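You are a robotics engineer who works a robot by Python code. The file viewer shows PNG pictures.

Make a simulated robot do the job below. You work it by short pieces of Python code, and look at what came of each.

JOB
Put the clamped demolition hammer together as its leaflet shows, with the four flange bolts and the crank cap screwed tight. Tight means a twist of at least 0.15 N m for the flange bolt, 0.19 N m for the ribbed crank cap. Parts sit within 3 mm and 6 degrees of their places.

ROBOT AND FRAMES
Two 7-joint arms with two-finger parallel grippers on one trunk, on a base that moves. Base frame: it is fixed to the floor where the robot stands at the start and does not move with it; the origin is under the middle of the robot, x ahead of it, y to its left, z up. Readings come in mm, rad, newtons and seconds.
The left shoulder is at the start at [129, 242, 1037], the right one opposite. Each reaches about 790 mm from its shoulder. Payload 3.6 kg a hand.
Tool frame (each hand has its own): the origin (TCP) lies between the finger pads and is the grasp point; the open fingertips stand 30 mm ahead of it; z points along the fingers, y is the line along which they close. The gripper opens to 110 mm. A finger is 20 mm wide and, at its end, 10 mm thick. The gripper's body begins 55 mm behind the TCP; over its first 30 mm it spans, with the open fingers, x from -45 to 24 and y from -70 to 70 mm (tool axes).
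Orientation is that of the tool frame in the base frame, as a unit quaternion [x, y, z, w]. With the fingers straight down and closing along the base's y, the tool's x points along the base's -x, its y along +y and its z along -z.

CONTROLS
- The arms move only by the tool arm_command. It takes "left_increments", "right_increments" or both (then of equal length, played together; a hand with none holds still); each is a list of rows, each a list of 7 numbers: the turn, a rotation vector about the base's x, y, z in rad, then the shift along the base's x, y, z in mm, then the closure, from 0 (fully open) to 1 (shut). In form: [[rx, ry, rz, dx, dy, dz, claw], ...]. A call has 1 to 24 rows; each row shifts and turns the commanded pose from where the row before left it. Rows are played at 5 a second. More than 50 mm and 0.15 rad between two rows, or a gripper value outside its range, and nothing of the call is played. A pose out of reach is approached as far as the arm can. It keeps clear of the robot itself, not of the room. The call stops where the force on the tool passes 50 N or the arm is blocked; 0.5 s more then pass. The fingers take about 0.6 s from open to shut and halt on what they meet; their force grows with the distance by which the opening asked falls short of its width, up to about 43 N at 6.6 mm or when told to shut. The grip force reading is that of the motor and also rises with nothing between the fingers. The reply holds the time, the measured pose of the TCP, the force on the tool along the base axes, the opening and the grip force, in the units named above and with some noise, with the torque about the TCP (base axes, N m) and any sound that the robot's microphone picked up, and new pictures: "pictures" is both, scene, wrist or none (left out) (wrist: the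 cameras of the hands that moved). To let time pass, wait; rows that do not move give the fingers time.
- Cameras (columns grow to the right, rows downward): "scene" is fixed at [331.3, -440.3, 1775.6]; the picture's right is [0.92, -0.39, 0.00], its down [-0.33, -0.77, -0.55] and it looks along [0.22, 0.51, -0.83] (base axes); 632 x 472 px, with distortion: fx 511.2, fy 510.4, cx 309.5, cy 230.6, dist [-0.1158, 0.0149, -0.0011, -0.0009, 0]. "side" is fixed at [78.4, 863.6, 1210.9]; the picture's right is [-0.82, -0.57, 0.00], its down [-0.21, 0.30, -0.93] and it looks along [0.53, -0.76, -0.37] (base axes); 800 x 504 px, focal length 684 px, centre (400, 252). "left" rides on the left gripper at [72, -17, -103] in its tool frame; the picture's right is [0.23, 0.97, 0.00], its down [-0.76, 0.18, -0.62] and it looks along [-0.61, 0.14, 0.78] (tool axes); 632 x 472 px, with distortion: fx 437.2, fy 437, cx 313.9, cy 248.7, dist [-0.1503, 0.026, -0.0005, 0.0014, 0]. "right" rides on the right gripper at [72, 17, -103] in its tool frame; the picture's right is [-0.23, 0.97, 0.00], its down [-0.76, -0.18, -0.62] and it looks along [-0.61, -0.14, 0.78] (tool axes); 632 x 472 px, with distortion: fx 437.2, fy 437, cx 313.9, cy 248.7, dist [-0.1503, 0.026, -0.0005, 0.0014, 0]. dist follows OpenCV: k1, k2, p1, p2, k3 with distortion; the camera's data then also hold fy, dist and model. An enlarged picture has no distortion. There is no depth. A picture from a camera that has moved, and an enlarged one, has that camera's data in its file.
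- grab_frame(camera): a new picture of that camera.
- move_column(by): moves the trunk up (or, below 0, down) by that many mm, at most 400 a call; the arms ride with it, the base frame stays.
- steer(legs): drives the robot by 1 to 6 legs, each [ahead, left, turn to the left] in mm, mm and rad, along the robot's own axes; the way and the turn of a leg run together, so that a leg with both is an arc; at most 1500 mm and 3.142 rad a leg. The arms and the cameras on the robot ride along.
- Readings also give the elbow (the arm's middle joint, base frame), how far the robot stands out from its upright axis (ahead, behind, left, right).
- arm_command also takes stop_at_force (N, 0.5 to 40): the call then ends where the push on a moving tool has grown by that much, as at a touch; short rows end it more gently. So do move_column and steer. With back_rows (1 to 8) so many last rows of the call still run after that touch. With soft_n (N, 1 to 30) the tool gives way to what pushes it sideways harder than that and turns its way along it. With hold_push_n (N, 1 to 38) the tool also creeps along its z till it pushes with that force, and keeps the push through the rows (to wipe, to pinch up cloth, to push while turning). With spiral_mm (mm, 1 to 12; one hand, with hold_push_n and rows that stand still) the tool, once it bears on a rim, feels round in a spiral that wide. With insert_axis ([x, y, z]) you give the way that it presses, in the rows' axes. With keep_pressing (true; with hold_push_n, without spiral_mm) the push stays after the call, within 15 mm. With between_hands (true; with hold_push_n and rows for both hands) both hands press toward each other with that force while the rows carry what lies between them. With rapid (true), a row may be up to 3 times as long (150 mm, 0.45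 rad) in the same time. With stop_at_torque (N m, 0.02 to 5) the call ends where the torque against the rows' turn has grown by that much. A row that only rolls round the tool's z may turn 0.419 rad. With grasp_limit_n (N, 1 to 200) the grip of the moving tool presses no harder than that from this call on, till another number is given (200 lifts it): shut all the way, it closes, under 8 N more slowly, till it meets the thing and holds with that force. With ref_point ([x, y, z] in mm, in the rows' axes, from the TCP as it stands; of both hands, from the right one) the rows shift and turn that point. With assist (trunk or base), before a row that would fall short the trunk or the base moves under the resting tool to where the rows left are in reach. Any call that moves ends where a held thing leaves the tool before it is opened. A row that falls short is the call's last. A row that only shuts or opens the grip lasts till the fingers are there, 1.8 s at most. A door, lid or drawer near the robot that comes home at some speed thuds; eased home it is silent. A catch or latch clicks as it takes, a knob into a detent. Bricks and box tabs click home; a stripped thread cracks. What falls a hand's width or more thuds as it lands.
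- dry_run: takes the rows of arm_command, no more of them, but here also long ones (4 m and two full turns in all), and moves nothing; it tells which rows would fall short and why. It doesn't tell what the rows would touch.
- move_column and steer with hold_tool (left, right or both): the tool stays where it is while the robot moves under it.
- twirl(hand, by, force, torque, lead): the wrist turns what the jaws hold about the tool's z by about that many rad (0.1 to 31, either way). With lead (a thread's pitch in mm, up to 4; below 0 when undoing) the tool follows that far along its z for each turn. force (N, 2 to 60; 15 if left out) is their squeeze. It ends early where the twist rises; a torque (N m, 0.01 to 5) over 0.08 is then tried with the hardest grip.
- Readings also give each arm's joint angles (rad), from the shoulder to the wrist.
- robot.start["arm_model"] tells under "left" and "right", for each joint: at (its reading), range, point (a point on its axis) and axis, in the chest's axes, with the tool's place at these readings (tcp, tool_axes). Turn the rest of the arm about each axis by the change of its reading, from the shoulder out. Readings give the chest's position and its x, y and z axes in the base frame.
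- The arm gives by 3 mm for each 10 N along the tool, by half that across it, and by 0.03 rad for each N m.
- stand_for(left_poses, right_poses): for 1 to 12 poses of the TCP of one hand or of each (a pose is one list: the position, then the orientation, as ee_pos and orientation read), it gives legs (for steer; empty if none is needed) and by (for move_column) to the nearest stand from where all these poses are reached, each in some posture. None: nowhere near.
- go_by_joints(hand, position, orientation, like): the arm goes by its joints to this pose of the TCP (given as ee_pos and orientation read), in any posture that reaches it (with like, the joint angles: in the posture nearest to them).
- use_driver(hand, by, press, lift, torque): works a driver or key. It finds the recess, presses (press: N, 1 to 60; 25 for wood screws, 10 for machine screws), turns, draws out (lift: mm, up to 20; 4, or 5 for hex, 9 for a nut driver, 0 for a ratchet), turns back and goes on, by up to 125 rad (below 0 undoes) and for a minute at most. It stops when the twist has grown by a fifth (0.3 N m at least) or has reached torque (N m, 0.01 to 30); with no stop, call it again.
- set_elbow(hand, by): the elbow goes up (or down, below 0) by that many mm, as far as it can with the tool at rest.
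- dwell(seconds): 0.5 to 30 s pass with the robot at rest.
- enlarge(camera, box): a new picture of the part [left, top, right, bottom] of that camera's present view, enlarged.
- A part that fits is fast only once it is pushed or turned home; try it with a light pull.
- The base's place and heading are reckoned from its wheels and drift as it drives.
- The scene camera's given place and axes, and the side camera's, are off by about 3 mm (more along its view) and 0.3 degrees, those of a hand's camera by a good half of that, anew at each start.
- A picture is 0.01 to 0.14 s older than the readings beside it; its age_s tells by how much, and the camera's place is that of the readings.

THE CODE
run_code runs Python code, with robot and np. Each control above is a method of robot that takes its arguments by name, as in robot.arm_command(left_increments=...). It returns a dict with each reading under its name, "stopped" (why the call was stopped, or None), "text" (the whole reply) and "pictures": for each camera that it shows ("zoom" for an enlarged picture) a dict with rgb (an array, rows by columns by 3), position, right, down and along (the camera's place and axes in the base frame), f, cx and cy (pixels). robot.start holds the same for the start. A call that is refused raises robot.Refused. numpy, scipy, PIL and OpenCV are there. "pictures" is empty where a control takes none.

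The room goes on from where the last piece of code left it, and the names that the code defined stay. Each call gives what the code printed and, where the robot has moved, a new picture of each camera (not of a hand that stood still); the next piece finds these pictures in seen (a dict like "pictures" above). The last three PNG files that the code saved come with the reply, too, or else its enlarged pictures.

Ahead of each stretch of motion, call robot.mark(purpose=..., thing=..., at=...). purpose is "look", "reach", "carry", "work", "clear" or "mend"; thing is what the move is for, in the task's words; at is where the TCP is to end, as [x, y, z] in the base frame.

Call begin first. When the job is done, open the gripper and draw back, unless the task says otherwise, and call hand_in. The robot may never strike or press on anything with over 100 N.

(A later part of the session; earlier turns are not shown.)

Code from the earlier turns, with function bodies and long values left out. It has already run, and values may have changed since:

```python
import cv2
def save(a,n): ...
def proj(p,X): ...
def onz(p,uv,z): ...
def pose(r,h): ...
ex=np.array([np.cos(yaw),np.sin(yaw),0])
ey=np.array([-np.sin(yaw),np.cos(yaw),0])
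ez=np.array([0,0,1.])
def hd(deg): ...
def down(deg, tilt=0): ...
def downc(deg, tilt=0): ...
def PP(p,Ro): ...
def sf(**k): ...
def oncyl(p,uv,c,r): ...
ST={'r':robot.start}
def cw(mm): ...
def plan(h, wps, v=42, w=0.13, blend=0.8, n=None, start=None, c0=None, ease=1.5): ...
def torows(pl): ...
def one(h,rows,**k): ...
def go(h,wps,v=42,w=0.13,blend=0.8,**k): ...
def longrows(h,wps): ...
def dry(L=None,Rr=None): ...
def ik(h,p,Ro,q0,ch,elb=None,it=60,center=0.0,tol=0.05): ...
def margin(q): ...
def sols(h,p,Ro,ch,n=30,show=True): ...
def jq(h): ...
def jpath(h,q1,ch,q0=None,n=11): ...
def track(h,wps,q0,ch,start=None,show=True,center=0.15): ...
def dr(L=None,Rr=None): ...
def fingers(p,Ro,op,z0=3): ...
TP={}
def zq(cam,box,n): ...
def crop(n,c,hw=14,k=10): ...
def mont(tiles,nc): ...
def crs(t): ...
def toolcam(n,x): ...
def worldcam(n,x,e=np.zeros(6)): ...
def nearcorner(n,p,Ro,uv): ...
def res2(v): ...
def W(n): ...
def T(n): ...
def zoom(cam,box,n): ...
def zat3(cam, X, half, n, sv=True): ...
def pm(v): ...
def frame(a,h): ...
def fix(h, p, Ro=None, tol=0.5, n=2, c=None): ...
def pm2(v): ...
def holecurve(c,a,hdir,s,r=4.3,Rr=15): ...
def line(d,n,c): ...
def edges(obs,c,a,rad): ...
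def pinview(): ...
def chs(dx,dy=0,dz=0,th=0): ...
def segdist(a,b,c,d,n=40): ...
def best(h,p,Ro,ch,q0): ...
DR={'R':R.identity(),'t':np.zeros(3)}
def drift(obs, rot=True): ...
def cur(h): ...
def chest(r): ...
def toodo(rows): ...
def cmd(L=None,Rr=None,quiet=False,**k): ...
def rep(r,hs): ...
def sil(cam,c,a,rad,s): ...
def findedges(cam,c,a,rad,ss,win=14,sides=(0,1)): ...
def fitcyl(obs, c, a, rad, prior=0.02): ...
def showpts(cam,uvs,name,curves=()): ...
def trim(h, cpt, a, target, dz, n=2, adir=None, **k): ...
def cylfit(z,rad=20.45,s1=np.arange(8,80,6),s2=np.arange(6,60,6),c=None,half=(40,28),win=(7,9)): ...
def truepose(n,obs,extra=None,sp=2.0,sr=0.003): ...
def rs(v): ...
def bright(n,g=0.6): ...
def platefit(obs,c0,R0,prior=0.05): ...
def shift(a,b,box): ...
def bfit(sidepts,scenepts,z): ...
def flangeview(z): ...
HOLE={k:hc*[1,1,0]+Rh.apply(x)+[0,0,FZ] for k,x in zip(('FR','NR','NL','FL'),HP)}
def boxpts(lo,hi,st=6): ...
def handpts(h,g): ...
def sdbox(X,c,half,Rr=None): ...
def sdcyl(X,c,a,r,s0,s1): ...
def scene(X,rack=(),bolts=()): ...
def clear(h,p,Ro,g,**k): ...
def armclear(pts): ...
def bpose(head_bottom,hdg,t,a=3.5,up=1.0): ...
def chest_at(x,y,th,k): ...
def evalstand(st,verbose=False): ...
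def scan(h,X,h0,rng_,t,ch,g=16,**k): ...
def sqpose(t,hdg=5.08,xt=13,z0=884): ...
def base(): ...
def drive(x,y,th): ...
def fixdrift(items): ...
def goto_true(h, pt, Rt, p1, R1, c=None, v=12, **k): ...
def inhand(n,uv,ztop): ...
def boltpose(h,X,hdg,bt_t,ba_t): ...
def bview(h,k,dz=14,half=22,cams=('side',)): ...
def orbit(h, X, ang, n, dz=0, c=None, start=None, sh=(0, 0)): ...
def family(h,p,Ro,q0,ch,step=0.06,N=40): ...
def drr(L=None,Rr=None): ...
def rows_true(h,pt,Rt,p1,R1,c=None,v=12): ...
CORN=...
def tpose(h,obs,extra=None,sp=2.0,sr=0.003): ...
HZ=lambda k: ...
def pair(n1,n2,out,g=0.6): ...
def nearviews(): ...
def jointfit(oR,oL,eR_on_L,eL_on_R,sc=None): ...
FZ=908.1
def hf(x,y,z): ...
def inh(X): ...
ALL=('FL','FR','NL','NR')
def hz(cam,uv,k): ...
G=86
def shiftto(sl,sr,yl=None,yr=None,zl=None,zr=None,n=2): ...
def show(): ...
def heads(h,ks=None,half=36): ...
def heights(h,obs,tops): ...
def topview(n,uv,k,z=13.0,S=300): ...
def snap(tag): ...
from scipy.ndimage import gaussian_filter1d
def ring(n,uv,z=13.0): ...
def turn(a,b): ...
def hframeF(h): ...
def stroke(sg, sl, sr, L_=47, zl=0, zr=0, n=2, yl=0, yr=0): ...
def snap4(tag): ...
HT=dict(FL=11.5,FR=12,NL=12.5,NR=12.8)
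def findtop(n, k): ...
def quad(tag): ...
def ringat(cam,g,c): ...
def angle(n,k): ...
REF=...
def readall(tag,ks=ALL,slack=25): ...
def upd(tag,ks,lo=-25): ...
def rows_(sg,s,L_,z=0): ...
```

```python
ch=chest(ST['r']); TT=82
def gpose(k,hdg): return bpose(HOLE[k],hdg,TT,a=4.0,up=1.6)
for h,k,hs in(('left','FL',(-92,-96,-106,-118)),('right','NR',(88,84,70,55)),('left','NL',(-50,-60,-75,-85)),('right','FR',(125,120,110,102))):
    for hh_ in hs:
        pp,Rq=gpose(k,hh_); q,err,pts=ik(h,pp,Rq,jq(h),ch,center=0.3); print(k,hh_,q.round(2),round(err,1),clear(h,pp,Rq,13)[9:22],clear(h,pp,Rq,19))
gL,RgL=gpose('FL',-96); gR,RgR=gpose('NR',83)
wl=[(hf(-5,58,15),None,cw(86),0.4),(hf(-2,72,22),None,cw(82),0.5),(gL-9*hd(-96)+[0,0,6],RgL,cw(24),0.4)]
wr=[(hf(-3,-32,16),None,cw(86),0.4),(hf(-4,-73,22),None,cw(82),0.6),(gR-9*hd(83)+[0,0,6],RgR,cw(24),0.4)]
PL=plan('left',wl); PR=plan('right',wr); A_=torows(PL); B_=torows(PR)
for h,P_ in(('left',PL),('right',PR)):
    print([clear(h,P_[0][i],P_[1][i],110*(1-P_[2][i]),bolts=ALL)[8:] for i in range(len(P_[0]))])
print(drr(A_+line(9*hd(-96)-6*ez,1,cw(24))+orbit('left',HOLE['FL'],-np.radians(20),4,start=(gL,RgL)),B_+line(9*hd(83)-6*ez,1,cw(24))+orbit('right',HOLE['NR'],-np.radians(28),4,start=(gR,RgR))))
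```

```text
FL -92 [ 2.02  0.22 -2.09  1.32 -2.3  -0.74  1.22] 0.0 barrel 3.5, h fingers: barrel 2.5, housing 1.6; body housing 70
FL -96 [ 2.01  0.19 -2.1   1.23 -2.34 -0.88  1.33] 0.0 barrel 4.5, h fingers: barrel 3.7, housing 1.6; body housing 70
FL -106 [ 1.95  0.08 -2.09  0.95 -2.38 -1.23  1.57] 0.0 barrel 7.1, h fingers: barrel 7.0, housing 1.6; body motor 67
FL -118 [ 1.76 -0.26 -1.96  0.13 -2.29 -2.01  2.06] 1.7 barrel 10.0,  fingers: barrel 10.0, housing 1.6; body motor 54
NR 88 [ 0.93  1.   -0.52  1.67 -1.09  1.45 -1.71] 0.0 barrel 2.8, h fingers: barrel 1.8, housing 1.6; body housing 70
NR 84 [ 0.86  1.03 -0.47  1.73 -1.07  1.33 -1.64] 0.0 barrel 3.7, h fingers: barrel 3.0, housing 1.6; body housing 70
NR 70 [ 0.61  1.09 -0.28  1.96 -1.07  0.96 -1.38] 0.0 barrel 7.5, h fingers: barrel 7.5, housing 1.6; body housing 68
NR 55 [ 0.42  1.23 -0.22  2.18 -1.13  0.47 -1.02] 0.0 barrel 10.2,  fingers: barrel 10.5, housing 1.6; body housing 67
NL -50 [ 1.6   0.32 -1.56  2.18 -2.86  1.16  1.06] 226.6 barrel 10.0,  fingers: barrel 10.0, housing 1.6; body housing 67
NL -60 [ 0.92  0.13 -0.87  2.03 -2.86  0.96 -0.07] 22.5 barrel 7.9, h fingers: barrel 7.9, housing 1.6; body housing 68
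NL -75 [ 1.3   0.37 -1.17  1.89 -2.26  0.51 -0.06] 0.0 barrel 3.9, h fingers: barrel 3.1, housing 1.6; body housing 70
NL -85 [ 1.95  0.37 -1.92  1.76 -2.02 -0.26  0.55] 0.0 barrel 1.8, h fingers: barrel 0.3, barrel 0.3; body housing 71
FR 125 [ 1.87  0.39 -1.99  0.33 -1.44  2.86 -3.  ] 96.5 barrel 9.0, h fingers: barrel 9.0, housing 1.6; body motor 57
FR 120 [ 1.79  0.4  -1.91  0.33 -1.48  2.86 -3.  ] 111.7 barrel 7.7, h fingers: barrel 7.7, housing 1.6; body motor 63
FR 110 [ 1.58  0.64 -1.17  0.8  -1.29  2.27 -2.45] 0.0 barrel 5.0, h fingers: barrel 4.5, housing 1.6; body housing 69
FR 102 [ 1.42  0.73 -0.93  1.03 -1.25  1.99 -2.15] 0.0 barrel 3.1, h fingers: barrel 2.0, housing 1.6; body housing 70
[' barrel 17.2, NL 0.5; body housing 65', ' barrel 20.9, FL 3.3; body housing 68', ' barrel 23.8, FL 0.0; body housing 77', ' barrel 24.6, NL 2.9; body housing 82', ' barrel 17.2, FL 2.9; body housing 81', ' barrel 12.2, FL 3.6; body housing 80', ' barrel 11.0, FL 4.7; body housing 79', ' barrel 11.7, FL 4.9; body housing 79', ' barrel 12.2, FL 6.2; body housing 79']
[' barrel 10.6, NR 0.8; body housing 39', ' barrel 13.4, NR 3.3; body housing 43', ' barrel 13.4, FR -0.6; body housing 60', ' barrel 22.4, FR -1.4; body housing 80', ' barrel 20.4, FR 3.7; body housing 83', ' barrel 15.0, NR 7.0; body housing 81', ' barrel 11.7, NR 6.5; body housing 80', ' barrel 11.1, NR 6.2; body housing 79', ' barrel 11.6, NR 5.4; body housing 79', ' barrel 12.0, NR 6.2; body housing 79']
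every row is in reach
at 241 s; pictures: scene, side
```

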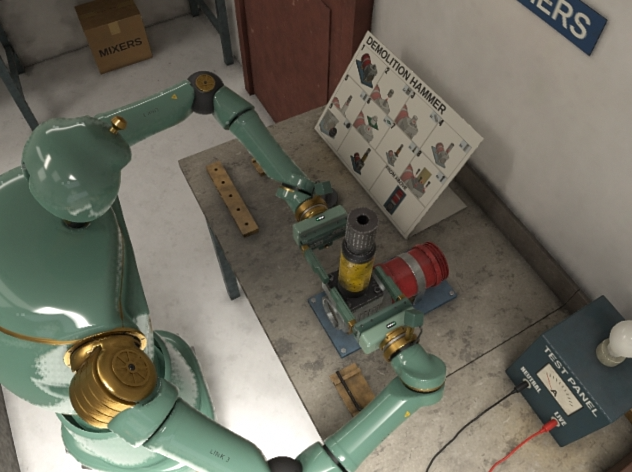

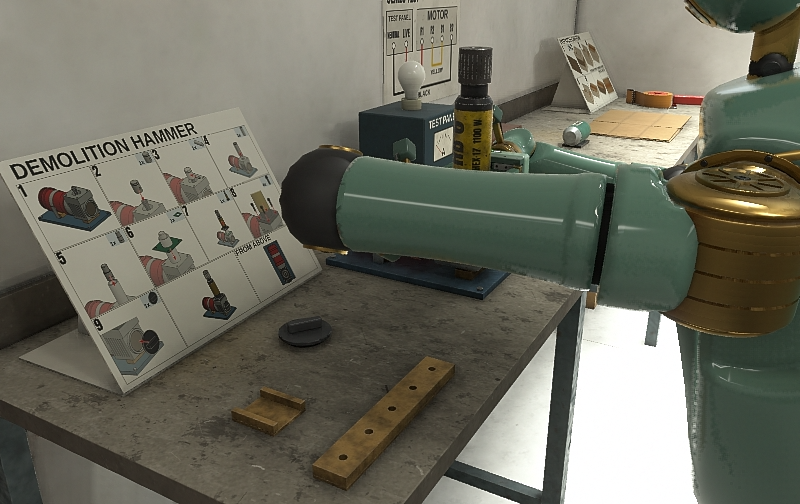

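```python
sL=(cur('left')[0]+6.5*ex,cur('left')[1]); sR=(cur('right')[0]+4.3*ex,cur('right')[1])
wl=[(hf(-1.5,57,15),None,cw(87),0.35),(hf(0,72,24),None,cw(84),0.45),(gL-9*hd(-96)+[0,0,7],RgL,cw(24),0.4)]
wr=[(hf(-1,-31,16),None,cw(87),0.35),(hf(-2,-73,24),None,cw(84),0.55),(gR-9*hd(83)+[0,0,7],RgR,cw(24),0.4)]
A_=torows(plan('left',wl,start=sL)); B_=torows(plan('right',wr,start=sR))
robot.mark(purpose='reach',thing='far-left and near-right flange bolts',at=[float(x) for x in gL])
r=cmd(L=A_,Rr=B_); print(inh(cur('left')[0])-inh(wl[-1][0]),inh(cur('right')[0])-inh(wr[-1][0]))
zat3('left',hf(20,20,4),125,'q_left'); bright('q_left',0.6)
zat3('right',hf(-10,-20,4),125,'q_right'); bright('q_right',0.6)
```

```text
left pos [614.6  15.  930.6] z [-0.1   -0.985 -0.142] x [-0.02  -0.141  0.99 ] F [0.3, -0.1, 0.0] T [-0.04, 0.0, 0.04] open 24.1 grip 0.0 j [ 2.11  0.18 -2.23  1.29 -2.14 -0.93  1.23] elb [ 452.  389. 1086.]
right pos [ 548.5 -123.5  929. ] z [ 0.129  0.982 -0.135] x [0.016 0.134 0.991] F [-0.2, 0.2, 0.6] T [0.01, 0.0, 0.0] open 23.7 grip 0.0 j [ 0.81  1.04 -0.4   1.77 -1.07  1.32 -1.62] elb [ 253. -391.  903.]
  t 243.0 stopped: None ["left joints allow a turn about the tool's z of: [4.538, -1.745]", "right joints allow a turn about the tool's z of: [4.887, -1.396]"]
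[-0.757  2.702 -0.178] [ 0.57   1.964 -1.778]
at 243 s; pictures: scene, right, left, side, q_left.png, q_right.png
```

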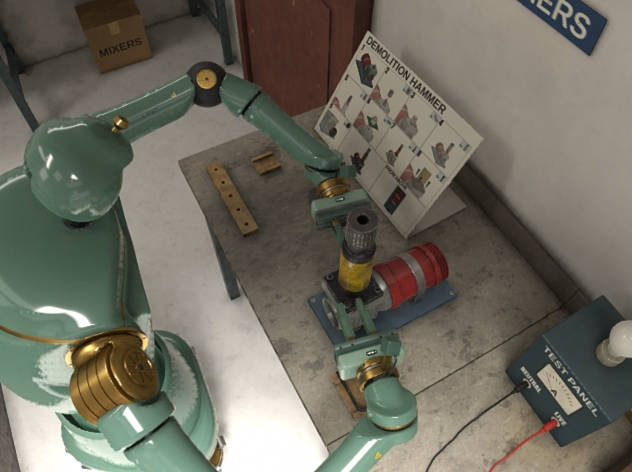

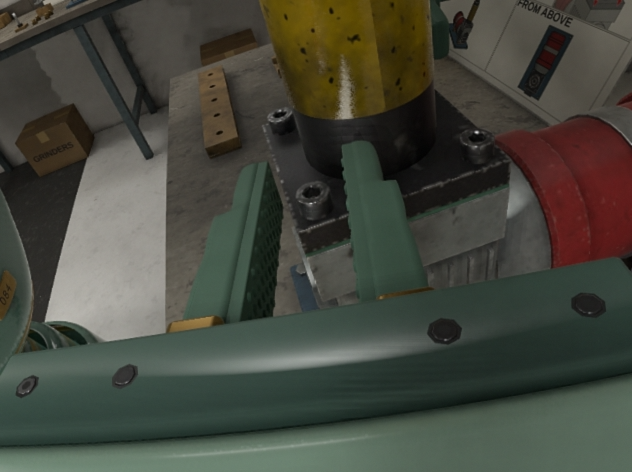

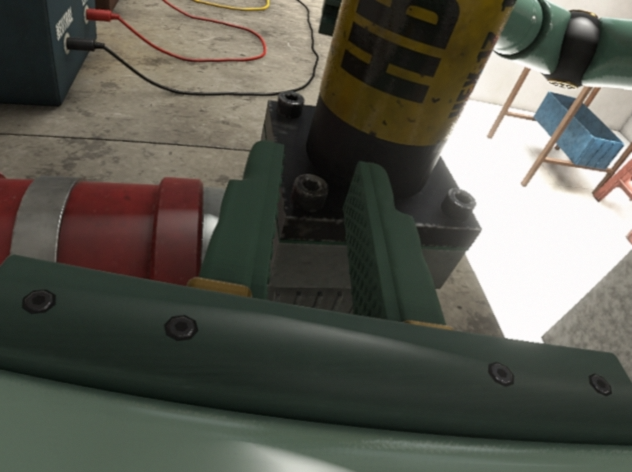

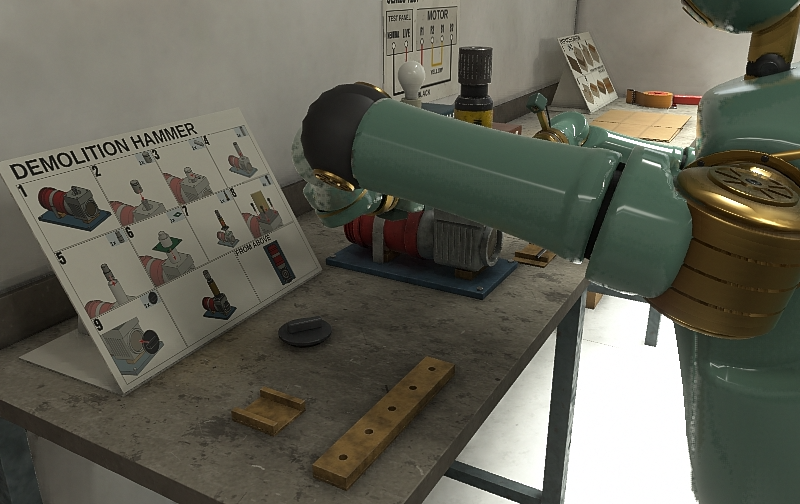

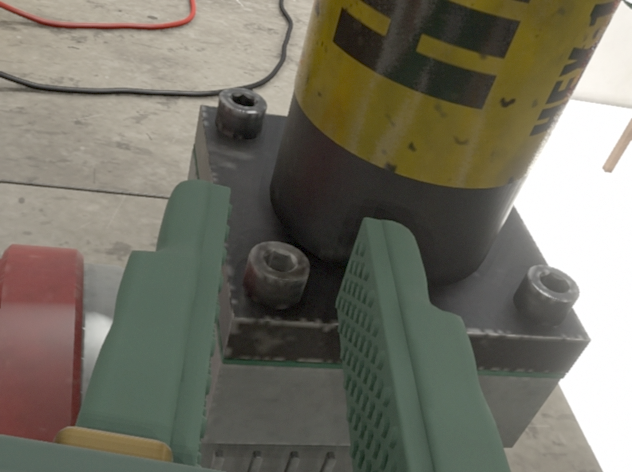

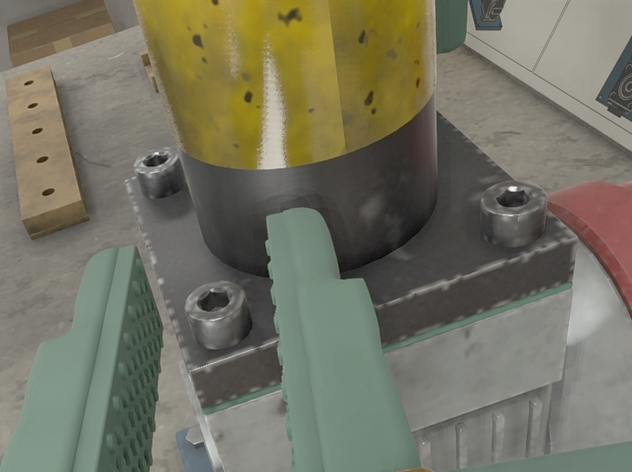

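```python
U=np.array([0,0,8.0])
ptL,RtL,eL=tpose('left',[('q_left',(280,262),HOLE['FL']+U),('q_left',(242,101),HOLE['FR']+U),('q_left',(553,283),HOLE['NL']+U),('q_left',(201,106),CORN['FR']),('q_left',(589,339),CORN['NL'])])
ptR,RtR,eR=tpose('right',[('q_right',(214,302),HOLE['NR']+U),('q_right',(513,198),HOLE['FR']+U),('q_right',(155,160),HOLE['NL']+U),('q_right',(191,370),CORN['NR']),('q_right',(578,239),CORN['FR']),('q_right',(125,182),CORN['NL'])])
print(gL-ptL,gR-ptR)
r=cmd(L=rows_true('left',ptL,RtL,gL+[0,0,0.3],RgL,cw(18),v=8),Rr=rows_true('right',ptR,RtR,gR+[0,0,0.3],RgR,cw(18),v=8))
zat3('left',hf(20,20,4),125,'q_left'); bright('q_left',0.6)
zat3('right',hf(-10,-20,4),125,'q_right'); bright('q_right',0.6)
```

```text
pose error [ 2.046  1.753 -0.066] [-0.001 -0.002  0.001] res [ 0.2 -0.1  2.2  1.  -0.7 -0.  -2.3 -1.2  0.4  0.3]
pose error [ 0.746 -2.07   0.472] [ 0.001 -0.004 -0.001] res [ 1.6 -2.5 -2.2  0.1  1.9  0.5 -1.5  4.   0.9 -1.1 -0.3 -1.2]
[ -1.993 -13.329  -6.756] [-0.042  8.997 -5.694]
left pos [611.4   1.6 925. ] z [-0.102 -0.985 -0.136] x [-0.012 -0.135  0.991] F [-0.8, 0.3, 0.4] T [0.02, 0.01, 0.02] open 18.1 grip 0.0 j [ 2.09  0.15 -2.22  1.26 -2.13 -0.91  1.23] elb [ 451.  378. 1081.]
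right pos [ 546.2 -114.3  924.4] z [ 0.12   0.983 -0.142] x [0.019 0.141 0.99 ] F [0.5, 0.4, 0.0] T [-0.02, 0.02, -0.01] open 18.9 grip 0.0 j [ 0.82  1.03 -0.42  1.78 -1.09  1.31 -1.6 ] elb [ 255. -390.  898.]
  t 244.3 stopped: None ["left joints allow a turn about the tool's z of: [4.538, -1.745]", "right joints allow a turn about the tool's z of: [4.887, -1.396]"]
at 244 s; pictures: scene, right, left, side, q_left.png, q_right.png
```

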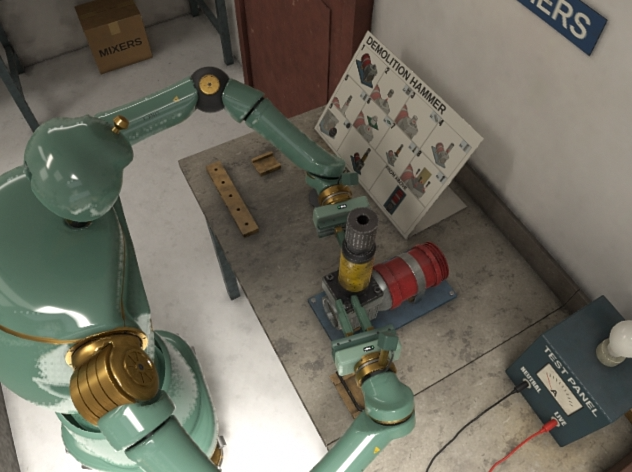

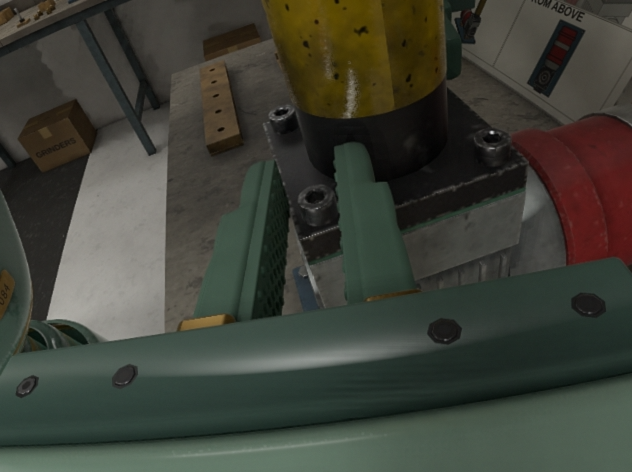

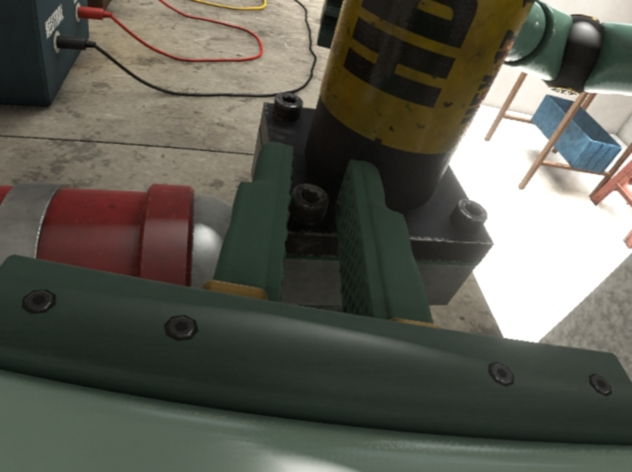

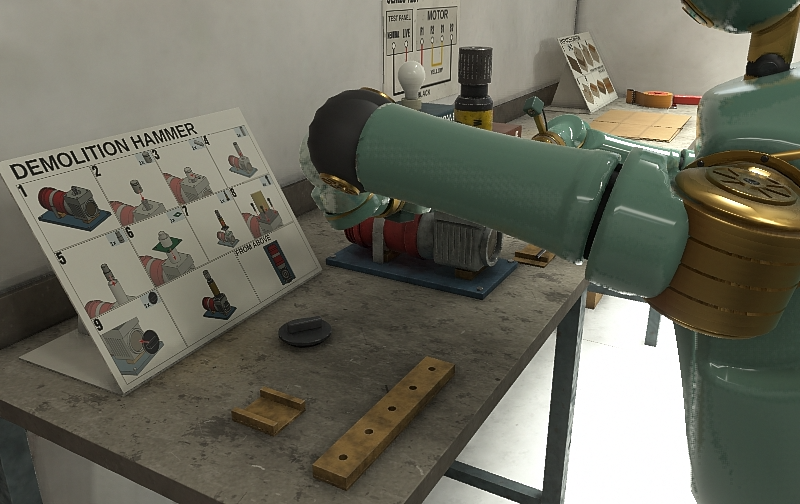

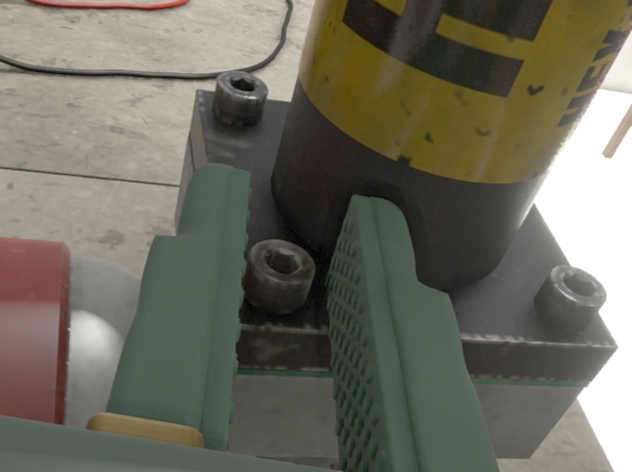

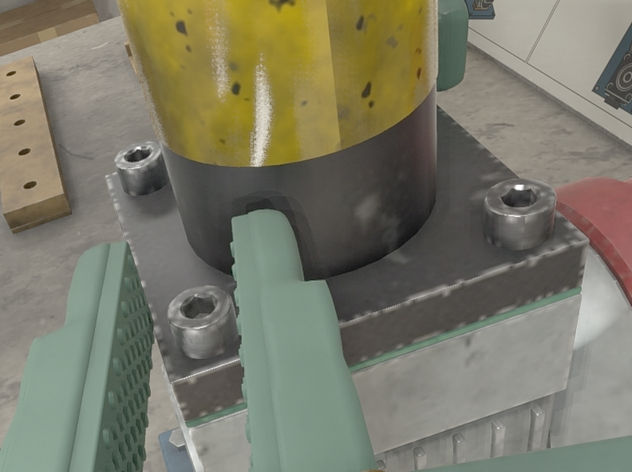

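```python
ptL,RtL,eL=tpose('left',[('q_left',(282,262),HOLE['FL']+U),('q_left',(242,84),HOLE['FR']+U),('q_left',(578,286),HOLE['NL']+U),('q_left',(196,90),CORN['FR']),('q_left',(616,347),CORN['NL'])])
ptR,RtR,eR=tpose('right',[('q_right',(198,307),HOLE['NR']+U),('q_right',(520,197),HOLE['FR']+U),('q_right',(138,154),HOLE['NL']+U),('q_right',(170,384),CORN['NR']),('q_right',(588,240),CORN['FR']),('q_right',(105,175),CORN['NL'])])
dL=gL-ptL; dR=gR-ptR; print(dL,dR)
print(RtL.inv().apply(HOLE['FL']+U-ptL),RtR.inv().apply(HOLE['NR']+U-ptR))
dL[2]=max(dL[2],-0.5); dR[2]=max(dR[2],-0.5)
r=cmd(L=[[0,0,0,*map(float,dL*0.8),cw(18)],[0,0,0,0,0,0,1.0]],Rr=[[0,0,0,*map(float,dR*0.8),cw(18)],[0,0,0,0,0,0,1.0]])
OFF={'left':ptL-TP['q_left'][1],'right':ptR-TP['q_right'][1]}
def twist(h,k,r=None):
    r=r or ST['r']; F=DR['R'].apply(r[h+'_wrist_force']); Tq=DR['R'].apply(r[h+'_ft_torque']); v=(HOLE[k]+[0,0,5]-cur(h)[0]-OFF[h])/1000
    return 'twist %.3f (about TCP %.2f) F %s'%((Tq-np.cross(v,F))[2],Tq[2],F.round(1))
print(twist('left','FL'),twist('right','NR'))
def snapk(tag,h,k): zat3(h,HOLE[k]+[0,0,7],40,'%s%s_%s'%(tag,k,h),sv=False)
snapk('d','left','FL'); snapk('d','right','NR'); pair('dFL_left','dNR_right','pr_left')
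```

```text
pose error [ 2.628  0.984 -0.994] [0.001 0.001 0.002] res [-0.   0.1  1.   2.2 -0.8 -0.4 -1.3 -1.8  0.9 -0.1]
pose error [ 2.83  -1.228 -0.4  ] [-0.002 -0.001  0.003] res [ 0.1 -1.  -3.4 -0.2 -0.5 -0.1  1.1  0.1  3.   0.7 -0.3  0.7]
[ 0.645  0.813 -0.228] [ 0.191 -1.067 -0.222]
[-4.638 -0.495 24.301] [-4.466  0.418 24.173]
left pos [613.    2.7 923.9] z [-0.107 -0.985 -0.137] x [-0.011 -0.136  0.991] F [-1.2, -0.6, 2.1] T [0.0, 0.0, -0.01] open 11.9 grip 43.0 j [ 2.09  0.15 -2.22  1.26 -2.13 -0.92  1.23] elb [ 457.  379. 1079.]
right pos [ 546.7 -116.1  923.1] z [ 0.119  0.983 -0.141] x [0.018 0.14  0.99 ] F [2.4, -0.2, 0.0] T [-0.04, -0.02, -0.02] open 11.5 grip 43.4 j [ 0.82  1.03 -0.42  1.77 -1.09  1.31 -1.61] elb [ 255. -390.  898.]
  t 244.9 stopped: None ["left joints allow a turn about the tool's z of: [4.538, -1.745]", "right joints allow a turn about the tool's z of: [4.887, -1.396]"]
twist 0.017 (about TCP -0.01) F [-1.2 -0.6  2.1] twist 0.040 (about TCP -0.02) F [ 2.4 -0.2  0. ]
at 245 s; pictures: scene, right, left, side, pr_left.png
```

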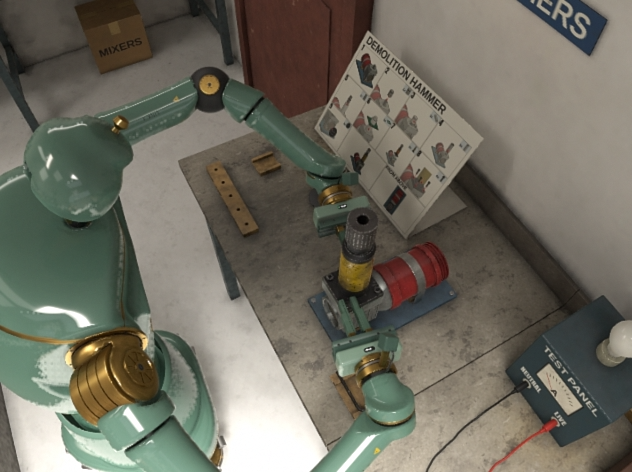

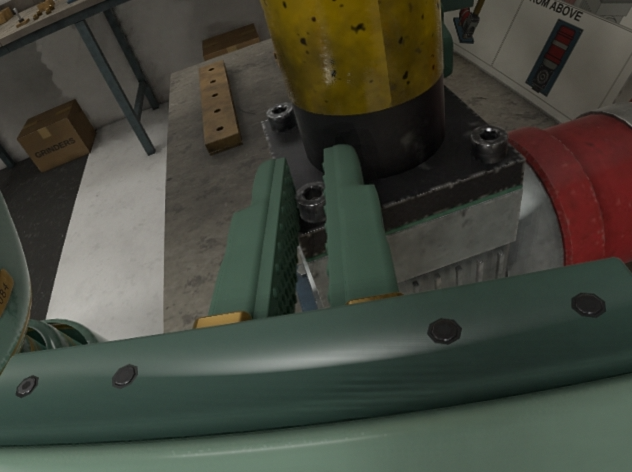

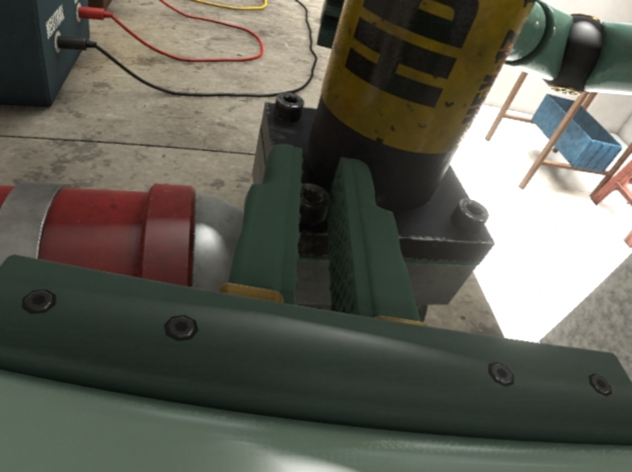

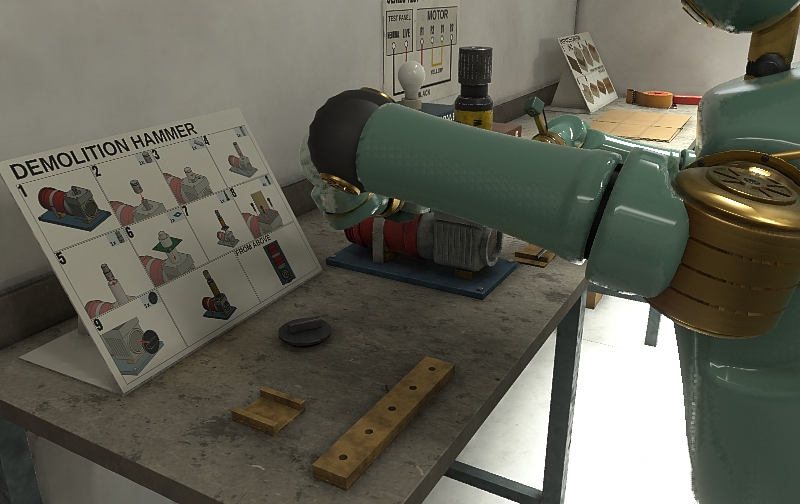

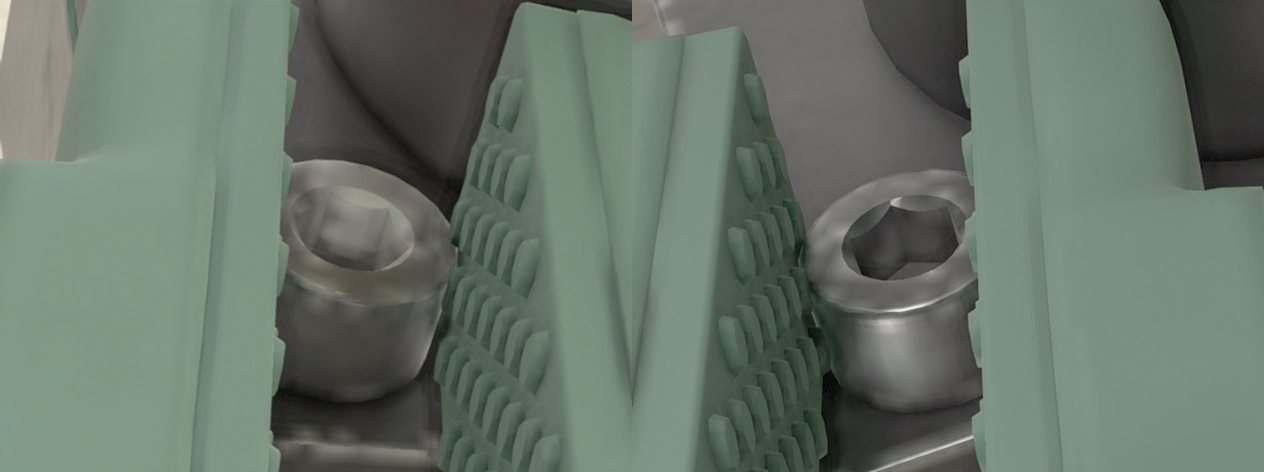

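```python
robot.mark(purpose='work',thing='tighten far-left and near-right flange bolts',at=[float(x) for x in gL])
r=cmd(L=orbit('left',HOLE['FL']-OFF['left'],-np.radians(12),2),Rr=orbit('right',HOLE['NR']-OFF['right'],-np.radians(12),2))
print(twist('left','FL'),'\n',twist('right','NR'))
print([l for l in r['text'].split('\n') if not l.startswith(('left_','right_','t:','chest','stands','robot','trunk'))])
snapk('e','left','FL'); snapk('e','right','NR'); pair('eFL_left','eNR_right','pr_left')
```

```text
left pos [617.4   1.2 924.3] z [-0.302 -0.944 -0.133] x [-0.036 -0.129  0.991] F [-2.7, 0.4, 3.3] T [-0.04, 0.1, -0.05] open 12.0 grip 42.6 j [ 2.01  0.03 -2.23  0.93 -2.18 -1.32  1.54] elb [ 458.  342. 1056.]
right pos [ 543.2 -114.5  923.7] z [ 0.321  0.936 -0.143] x [0.05  0.134 0.99 ] F [1.8, -0.2, 1.9] T [0.09, -0.08, -0.05] open 11.5 grip 42.7 j [ 0.62  1.12 -0.29  1.96 -1.04  0.96 -1.41] elb [ 222. -404.  904.]
  t 245.7 stopped: None ["left joints allow a turn about the tool's z of: [4.712, -1.396]", "right joints allow a turn about the tool's z of: [4.887, -1.571]"]
twist 0.015 (about TCP -0.05) F [-2.7  0.4  3.3] 
 twist -0.007 (about TCP -0.05) F [ 1.8 -0.2  1.9]
["left joints allow a turn about the tool's z of: [4.712, -1.396]", "right joints allow a turn about the tool's z of: [4.887, -1.571]"]
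at 246 s; pictures: scene, right, left, side, pr_left.png
```

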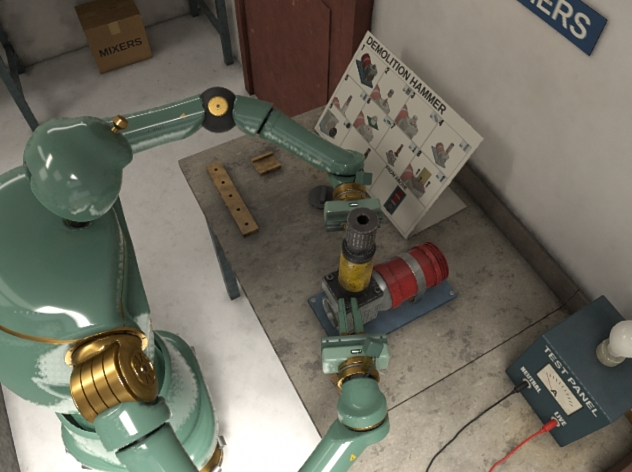

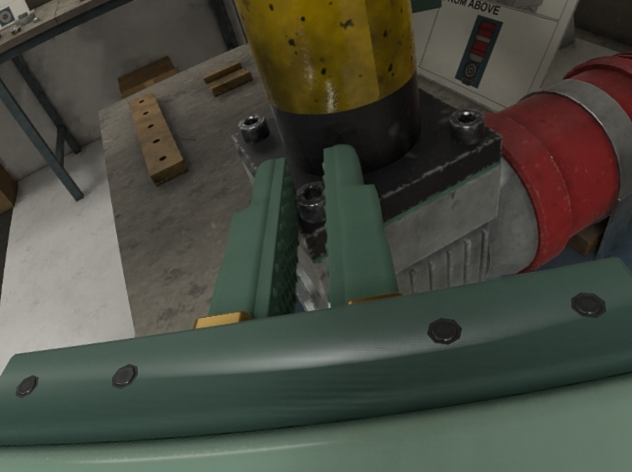

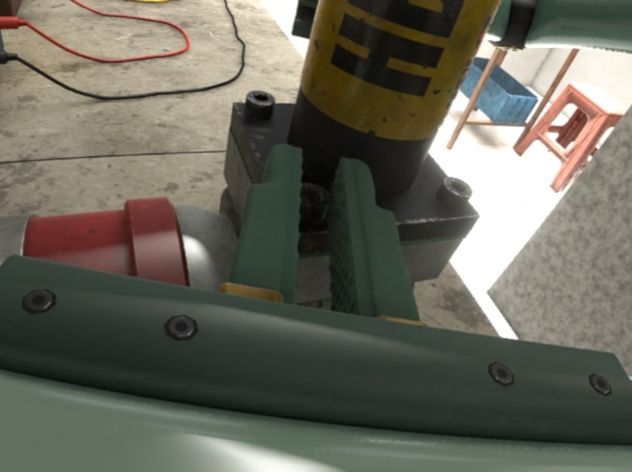

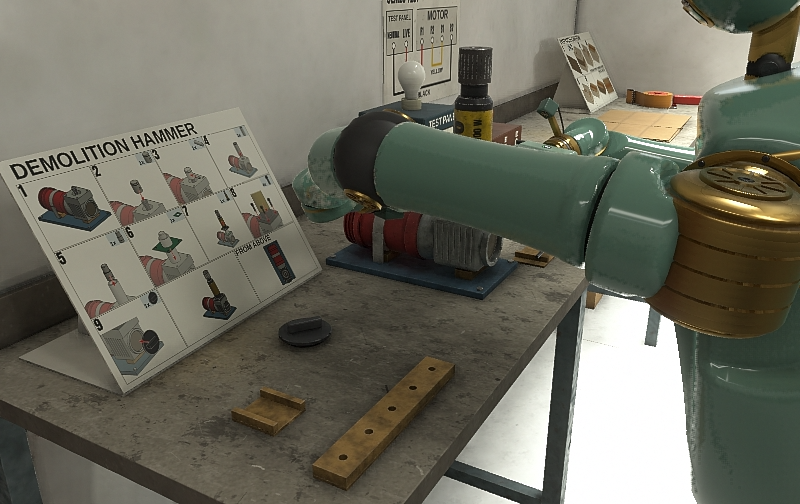

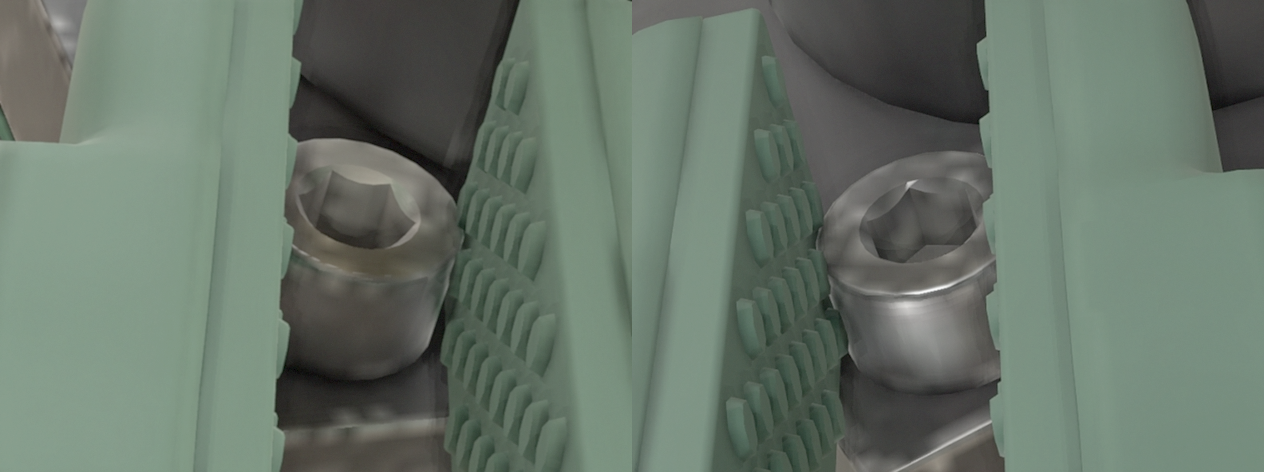

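```python
for k in ALL: HT[k]=8.0
for tag in('d','e'):
    print(tag,angle(tag+'FL_left','FL'),angle(tag+'NR_right','NR'))
a=[topview('cFL_left',(356,222),'FL',8),topview('dFL_left',(350,228),'FL',8),topview('eFL_left',(352,207),'FL',8)]
b=[topview('cNR_right',(282,204),'NR',8),topview('dNR_right',(274,238),'NR',8),topview('eNR_right',(290,221),'NR',8)]
save(np.vstack([np.hstack(a),np.hstack(b)]),'tops.png')
```

```text
d (1, 0.69) (16, 0.58)
e (8, 0.65) (27, 0.63)
at 246 s; pictures: tops.png
```

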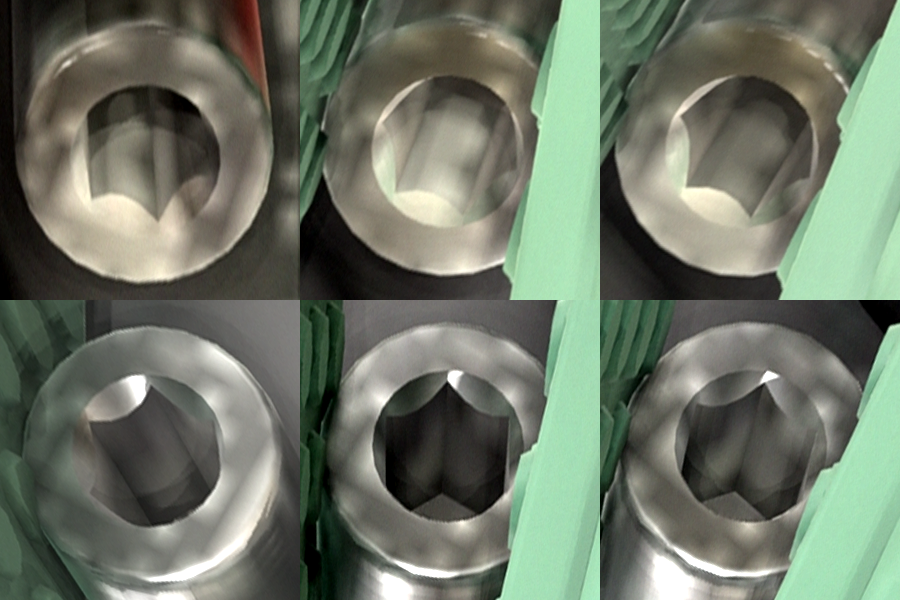

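```python
def extra_lines(r): return [l for l in r['text'].split('\n') if not l.startswith(('left_','right_','t:','chest','stands','robot','trunk','left joints','right joints'))]
def turnk(h,k,deg,n,tq=0.22):
    p,Ro=cur(h); v=HOLE[k]+[0,0,5]-OFF[h]-p
    r=one(h,[[0,0,-np.radians(deg)/n,0,0,0,1.0]]*n,ref_point=v,stop_at_torque=tq,quiet=True)
    print(h,k,'hand turned %.1f'%np.degrees(-(cur(h)[1]*Ro.inv()).as_rotvec()[2]),twist(h,k),r['stopped'],extra_lines(r))
    snapk('f',h,k); print('   head angle',angle('f%s_%s'%(k,h),k)); return r
r=turnk('right','NR',16,3)
pair('eNR_right','fNR_right','pr_left')
```

```text
right NR hand turned 16.1 twist 0.018 (about TCP -0.05) F [3.5 0.3 2. ] None []
   head angle (43, 0.53)
at 247 s; pictures: scene, right, side, pr_left.png
```

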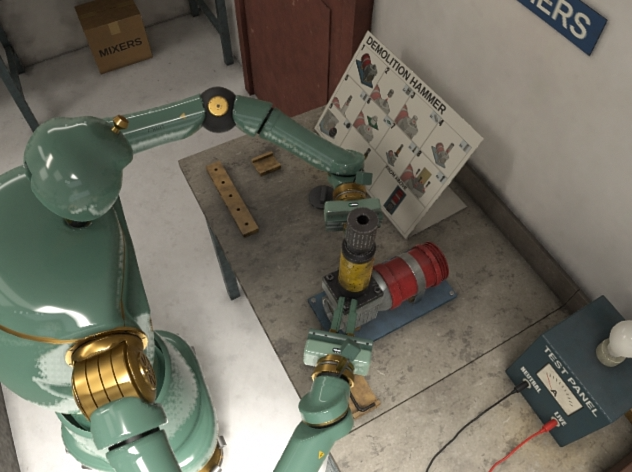

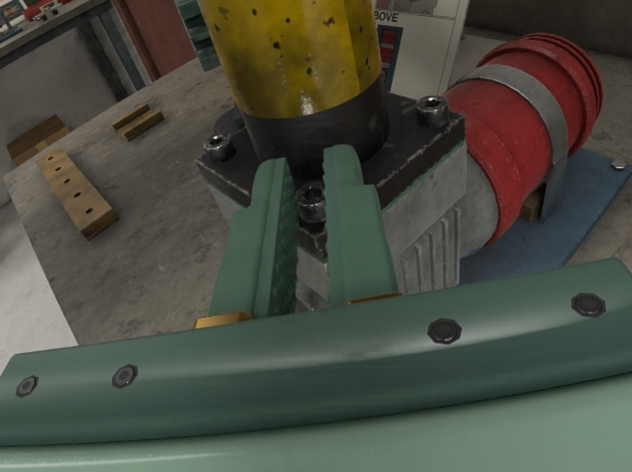

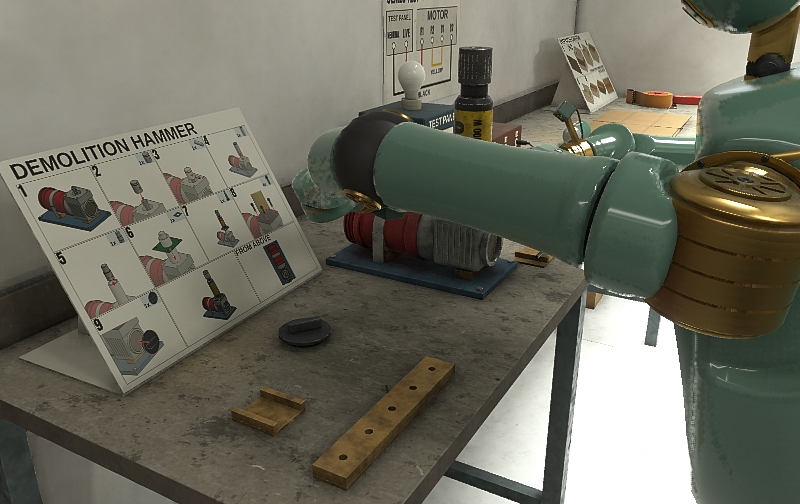

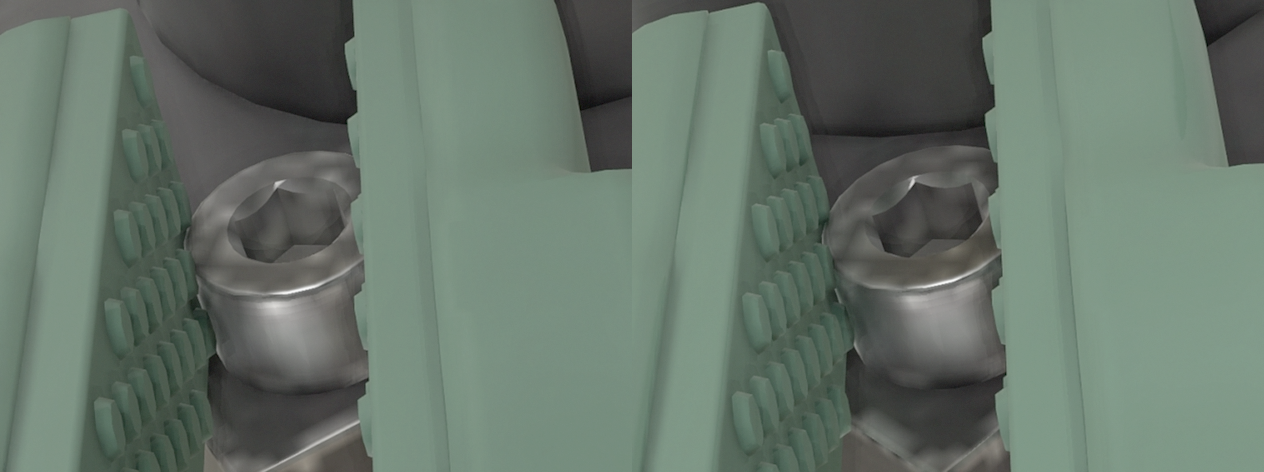

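```python
for a in(10,20,30,38):
    print(a,drr(None,orbit('right',HOLE['NR']-OFF['right'],-np.radians(a),int(a/4)+1))[:200])
for a in(6,8,10):
    print(a,drr(orbit('left',HOLE['FL']-OFF['left'],-np.radians(a),3))[:200])
for hh_ in(45,35,25,18):
    pp,Rq=gpose('NR',hh_); q,err,pts=ik('right',pp,Rq,jq('right'),ch,center=0.3); print(hh_,q.round(2),round(err,1),clear('right',pp,Rq,13),pts[3].round(),pts[5].round())
r=turnk('left','FL',7,2,tq=0.18)
pair('eFL_left','fFL_left','pr_left')
```

```text
10 every row is in reach
20 every row is in reach
30 right hand would fall short: row 8 (row 8: joint 4 at its end (1 is at the shoulder); short by 3.0 mm and 0.07 rad; the last pose is in reach with the trunk moved by 50.0 mm; with assist the robot loo
38 right hand would fall short: row 8, 9, 10 (row 8: joint 4 at its end (1 is at the shoulder); short by 3.0 mm and 0.07 rad; the last pose is in reach with the trunk moved by 50.0 mm; with assist the ro
6 every row is in reach
8 every row is in reach
10 every row is in reach
45 [ 1.08  1.48 -1.06  2.31 -0.75 -0.07 -1.03] 0.0 fingers: barrel 10.2, housing 1.6; body housing 67 [ 192. -434. 1006.] [ 402. -243.  950.]
35 [ 0.92  1.45 -0.93  2.43 -0.14 -0.4  -1.49] 0.0 fingers: barrel 8.7, housing 1.6; body housing 67 [ 193. -432.  995.] [ 378. -214.  950.]
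25 [ 0.85  1.36 -0.87  2.51  0.02 -0.78 -1.49] 9.4 fingers: barrel 6.0, housing 1.6; body housing 68 [ 205. -426.  970.] [ 363. -184.  949.]
18 [ 0.83  1.27 -0.86  2.51  0.1  -1.05 -1.48] 41.3 fingers: barrel 4.2, housing 1.6; body housing 69 [ 218. -416.  945.] [ 364. -167.  943.]
left FL hand turned 7.4 twist -0.071 (about TCP -0.11) F [-0.9  1.6  1.5] None []
   head angle (47, 0.51)
at 248 s; pictures: scene, left, side, pr_left.png
```

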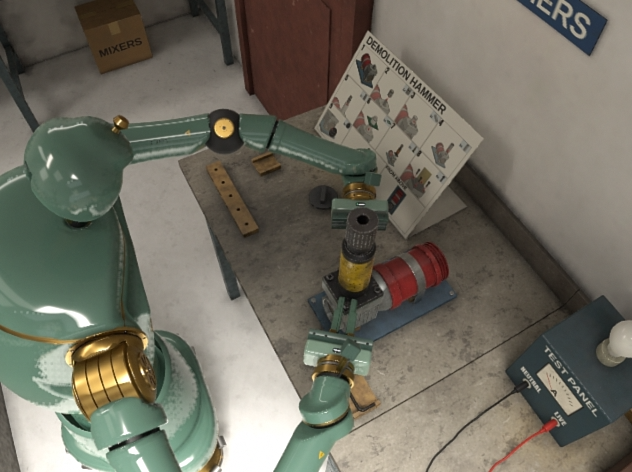

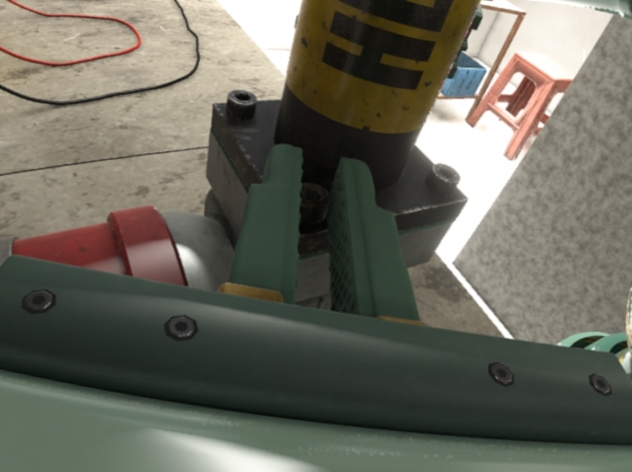

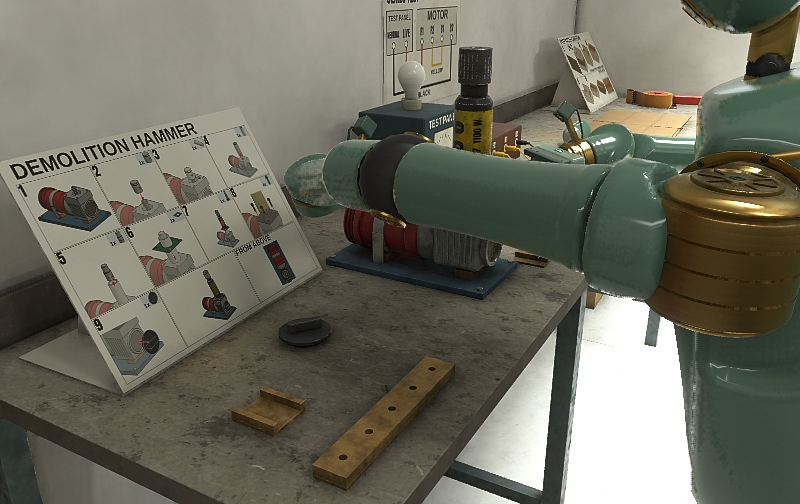

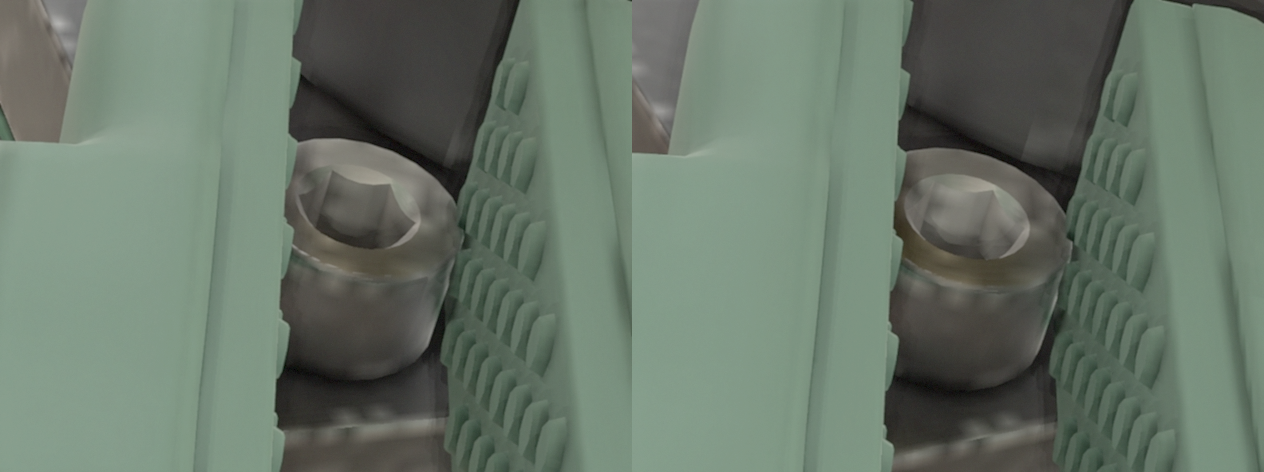

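```python
def angle_at(n,uv,k,mask=None):
    cam=W(n); g=np.log(cam['rgb'][...,0].astype(np.float32)+3); c=onz(cam,uv,FZ+8); a=ringat(cam,g,c)
    rgb=cam['rgb'].astype(np.float32); gr=(rgb[...,1]-rgb[...,0])/(rgb[...,1]+rgb[...,0]+5)
    th=np.radians(np.arange(360)); X=c+5.7*(np.cos(th)[:,None]*ex+np.sin(th)[:,None]*ey); m=proj(cam,X).astype(np.float32)
    bad=gaussian_filter1d((cv2.remap(gr,m[None,:,0],m[None,:,1],cv2.INTER_LINEAR)[0]>0.07)*1.,12,mode='wrap')>0.05
    a=a*(~bad); a/=np.linalg.norm(a); cc=np.fft.irfft((np.fft.rfft(a,axis=1)*np.conj(np.fft.rfft(REF[k][0],axis=1))).sum(0)); i=int(np.argmax(cc))
    return (REF[k][1]-i)%360,round(float(cc[i]),2)
print([angle_at(n,uv,'FL') for n,uv in(('cFL_left',(356,222)),('dFL_left',(350,228)),('eFL_left',(353,207)),('fFL_left',(334,217)))])
print([angle_at(n,uv,'NR') for n,uv in(('cNR_right',(282,204)),('dNR_right',(274,238)),('eNR_right',(290,221)),('fNR_right',(296,215)))])
a=[topview('dFL_left',(350,228),'FL',8,400),topview('eFL_left',(353,207),'FL',8,400),topview('fFL_left',(334,217),'FL',8,400)]
save(np.hstack(a),'tops.png')
```

```text
[(0, 0.66), (1, 0.64), (6, 0.52), (6, 0.63)]
[(16, 0.66), (17, 0.74), (29, 0.71), (45, 0.8)]
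at 248 s; pictures: tops.png
```

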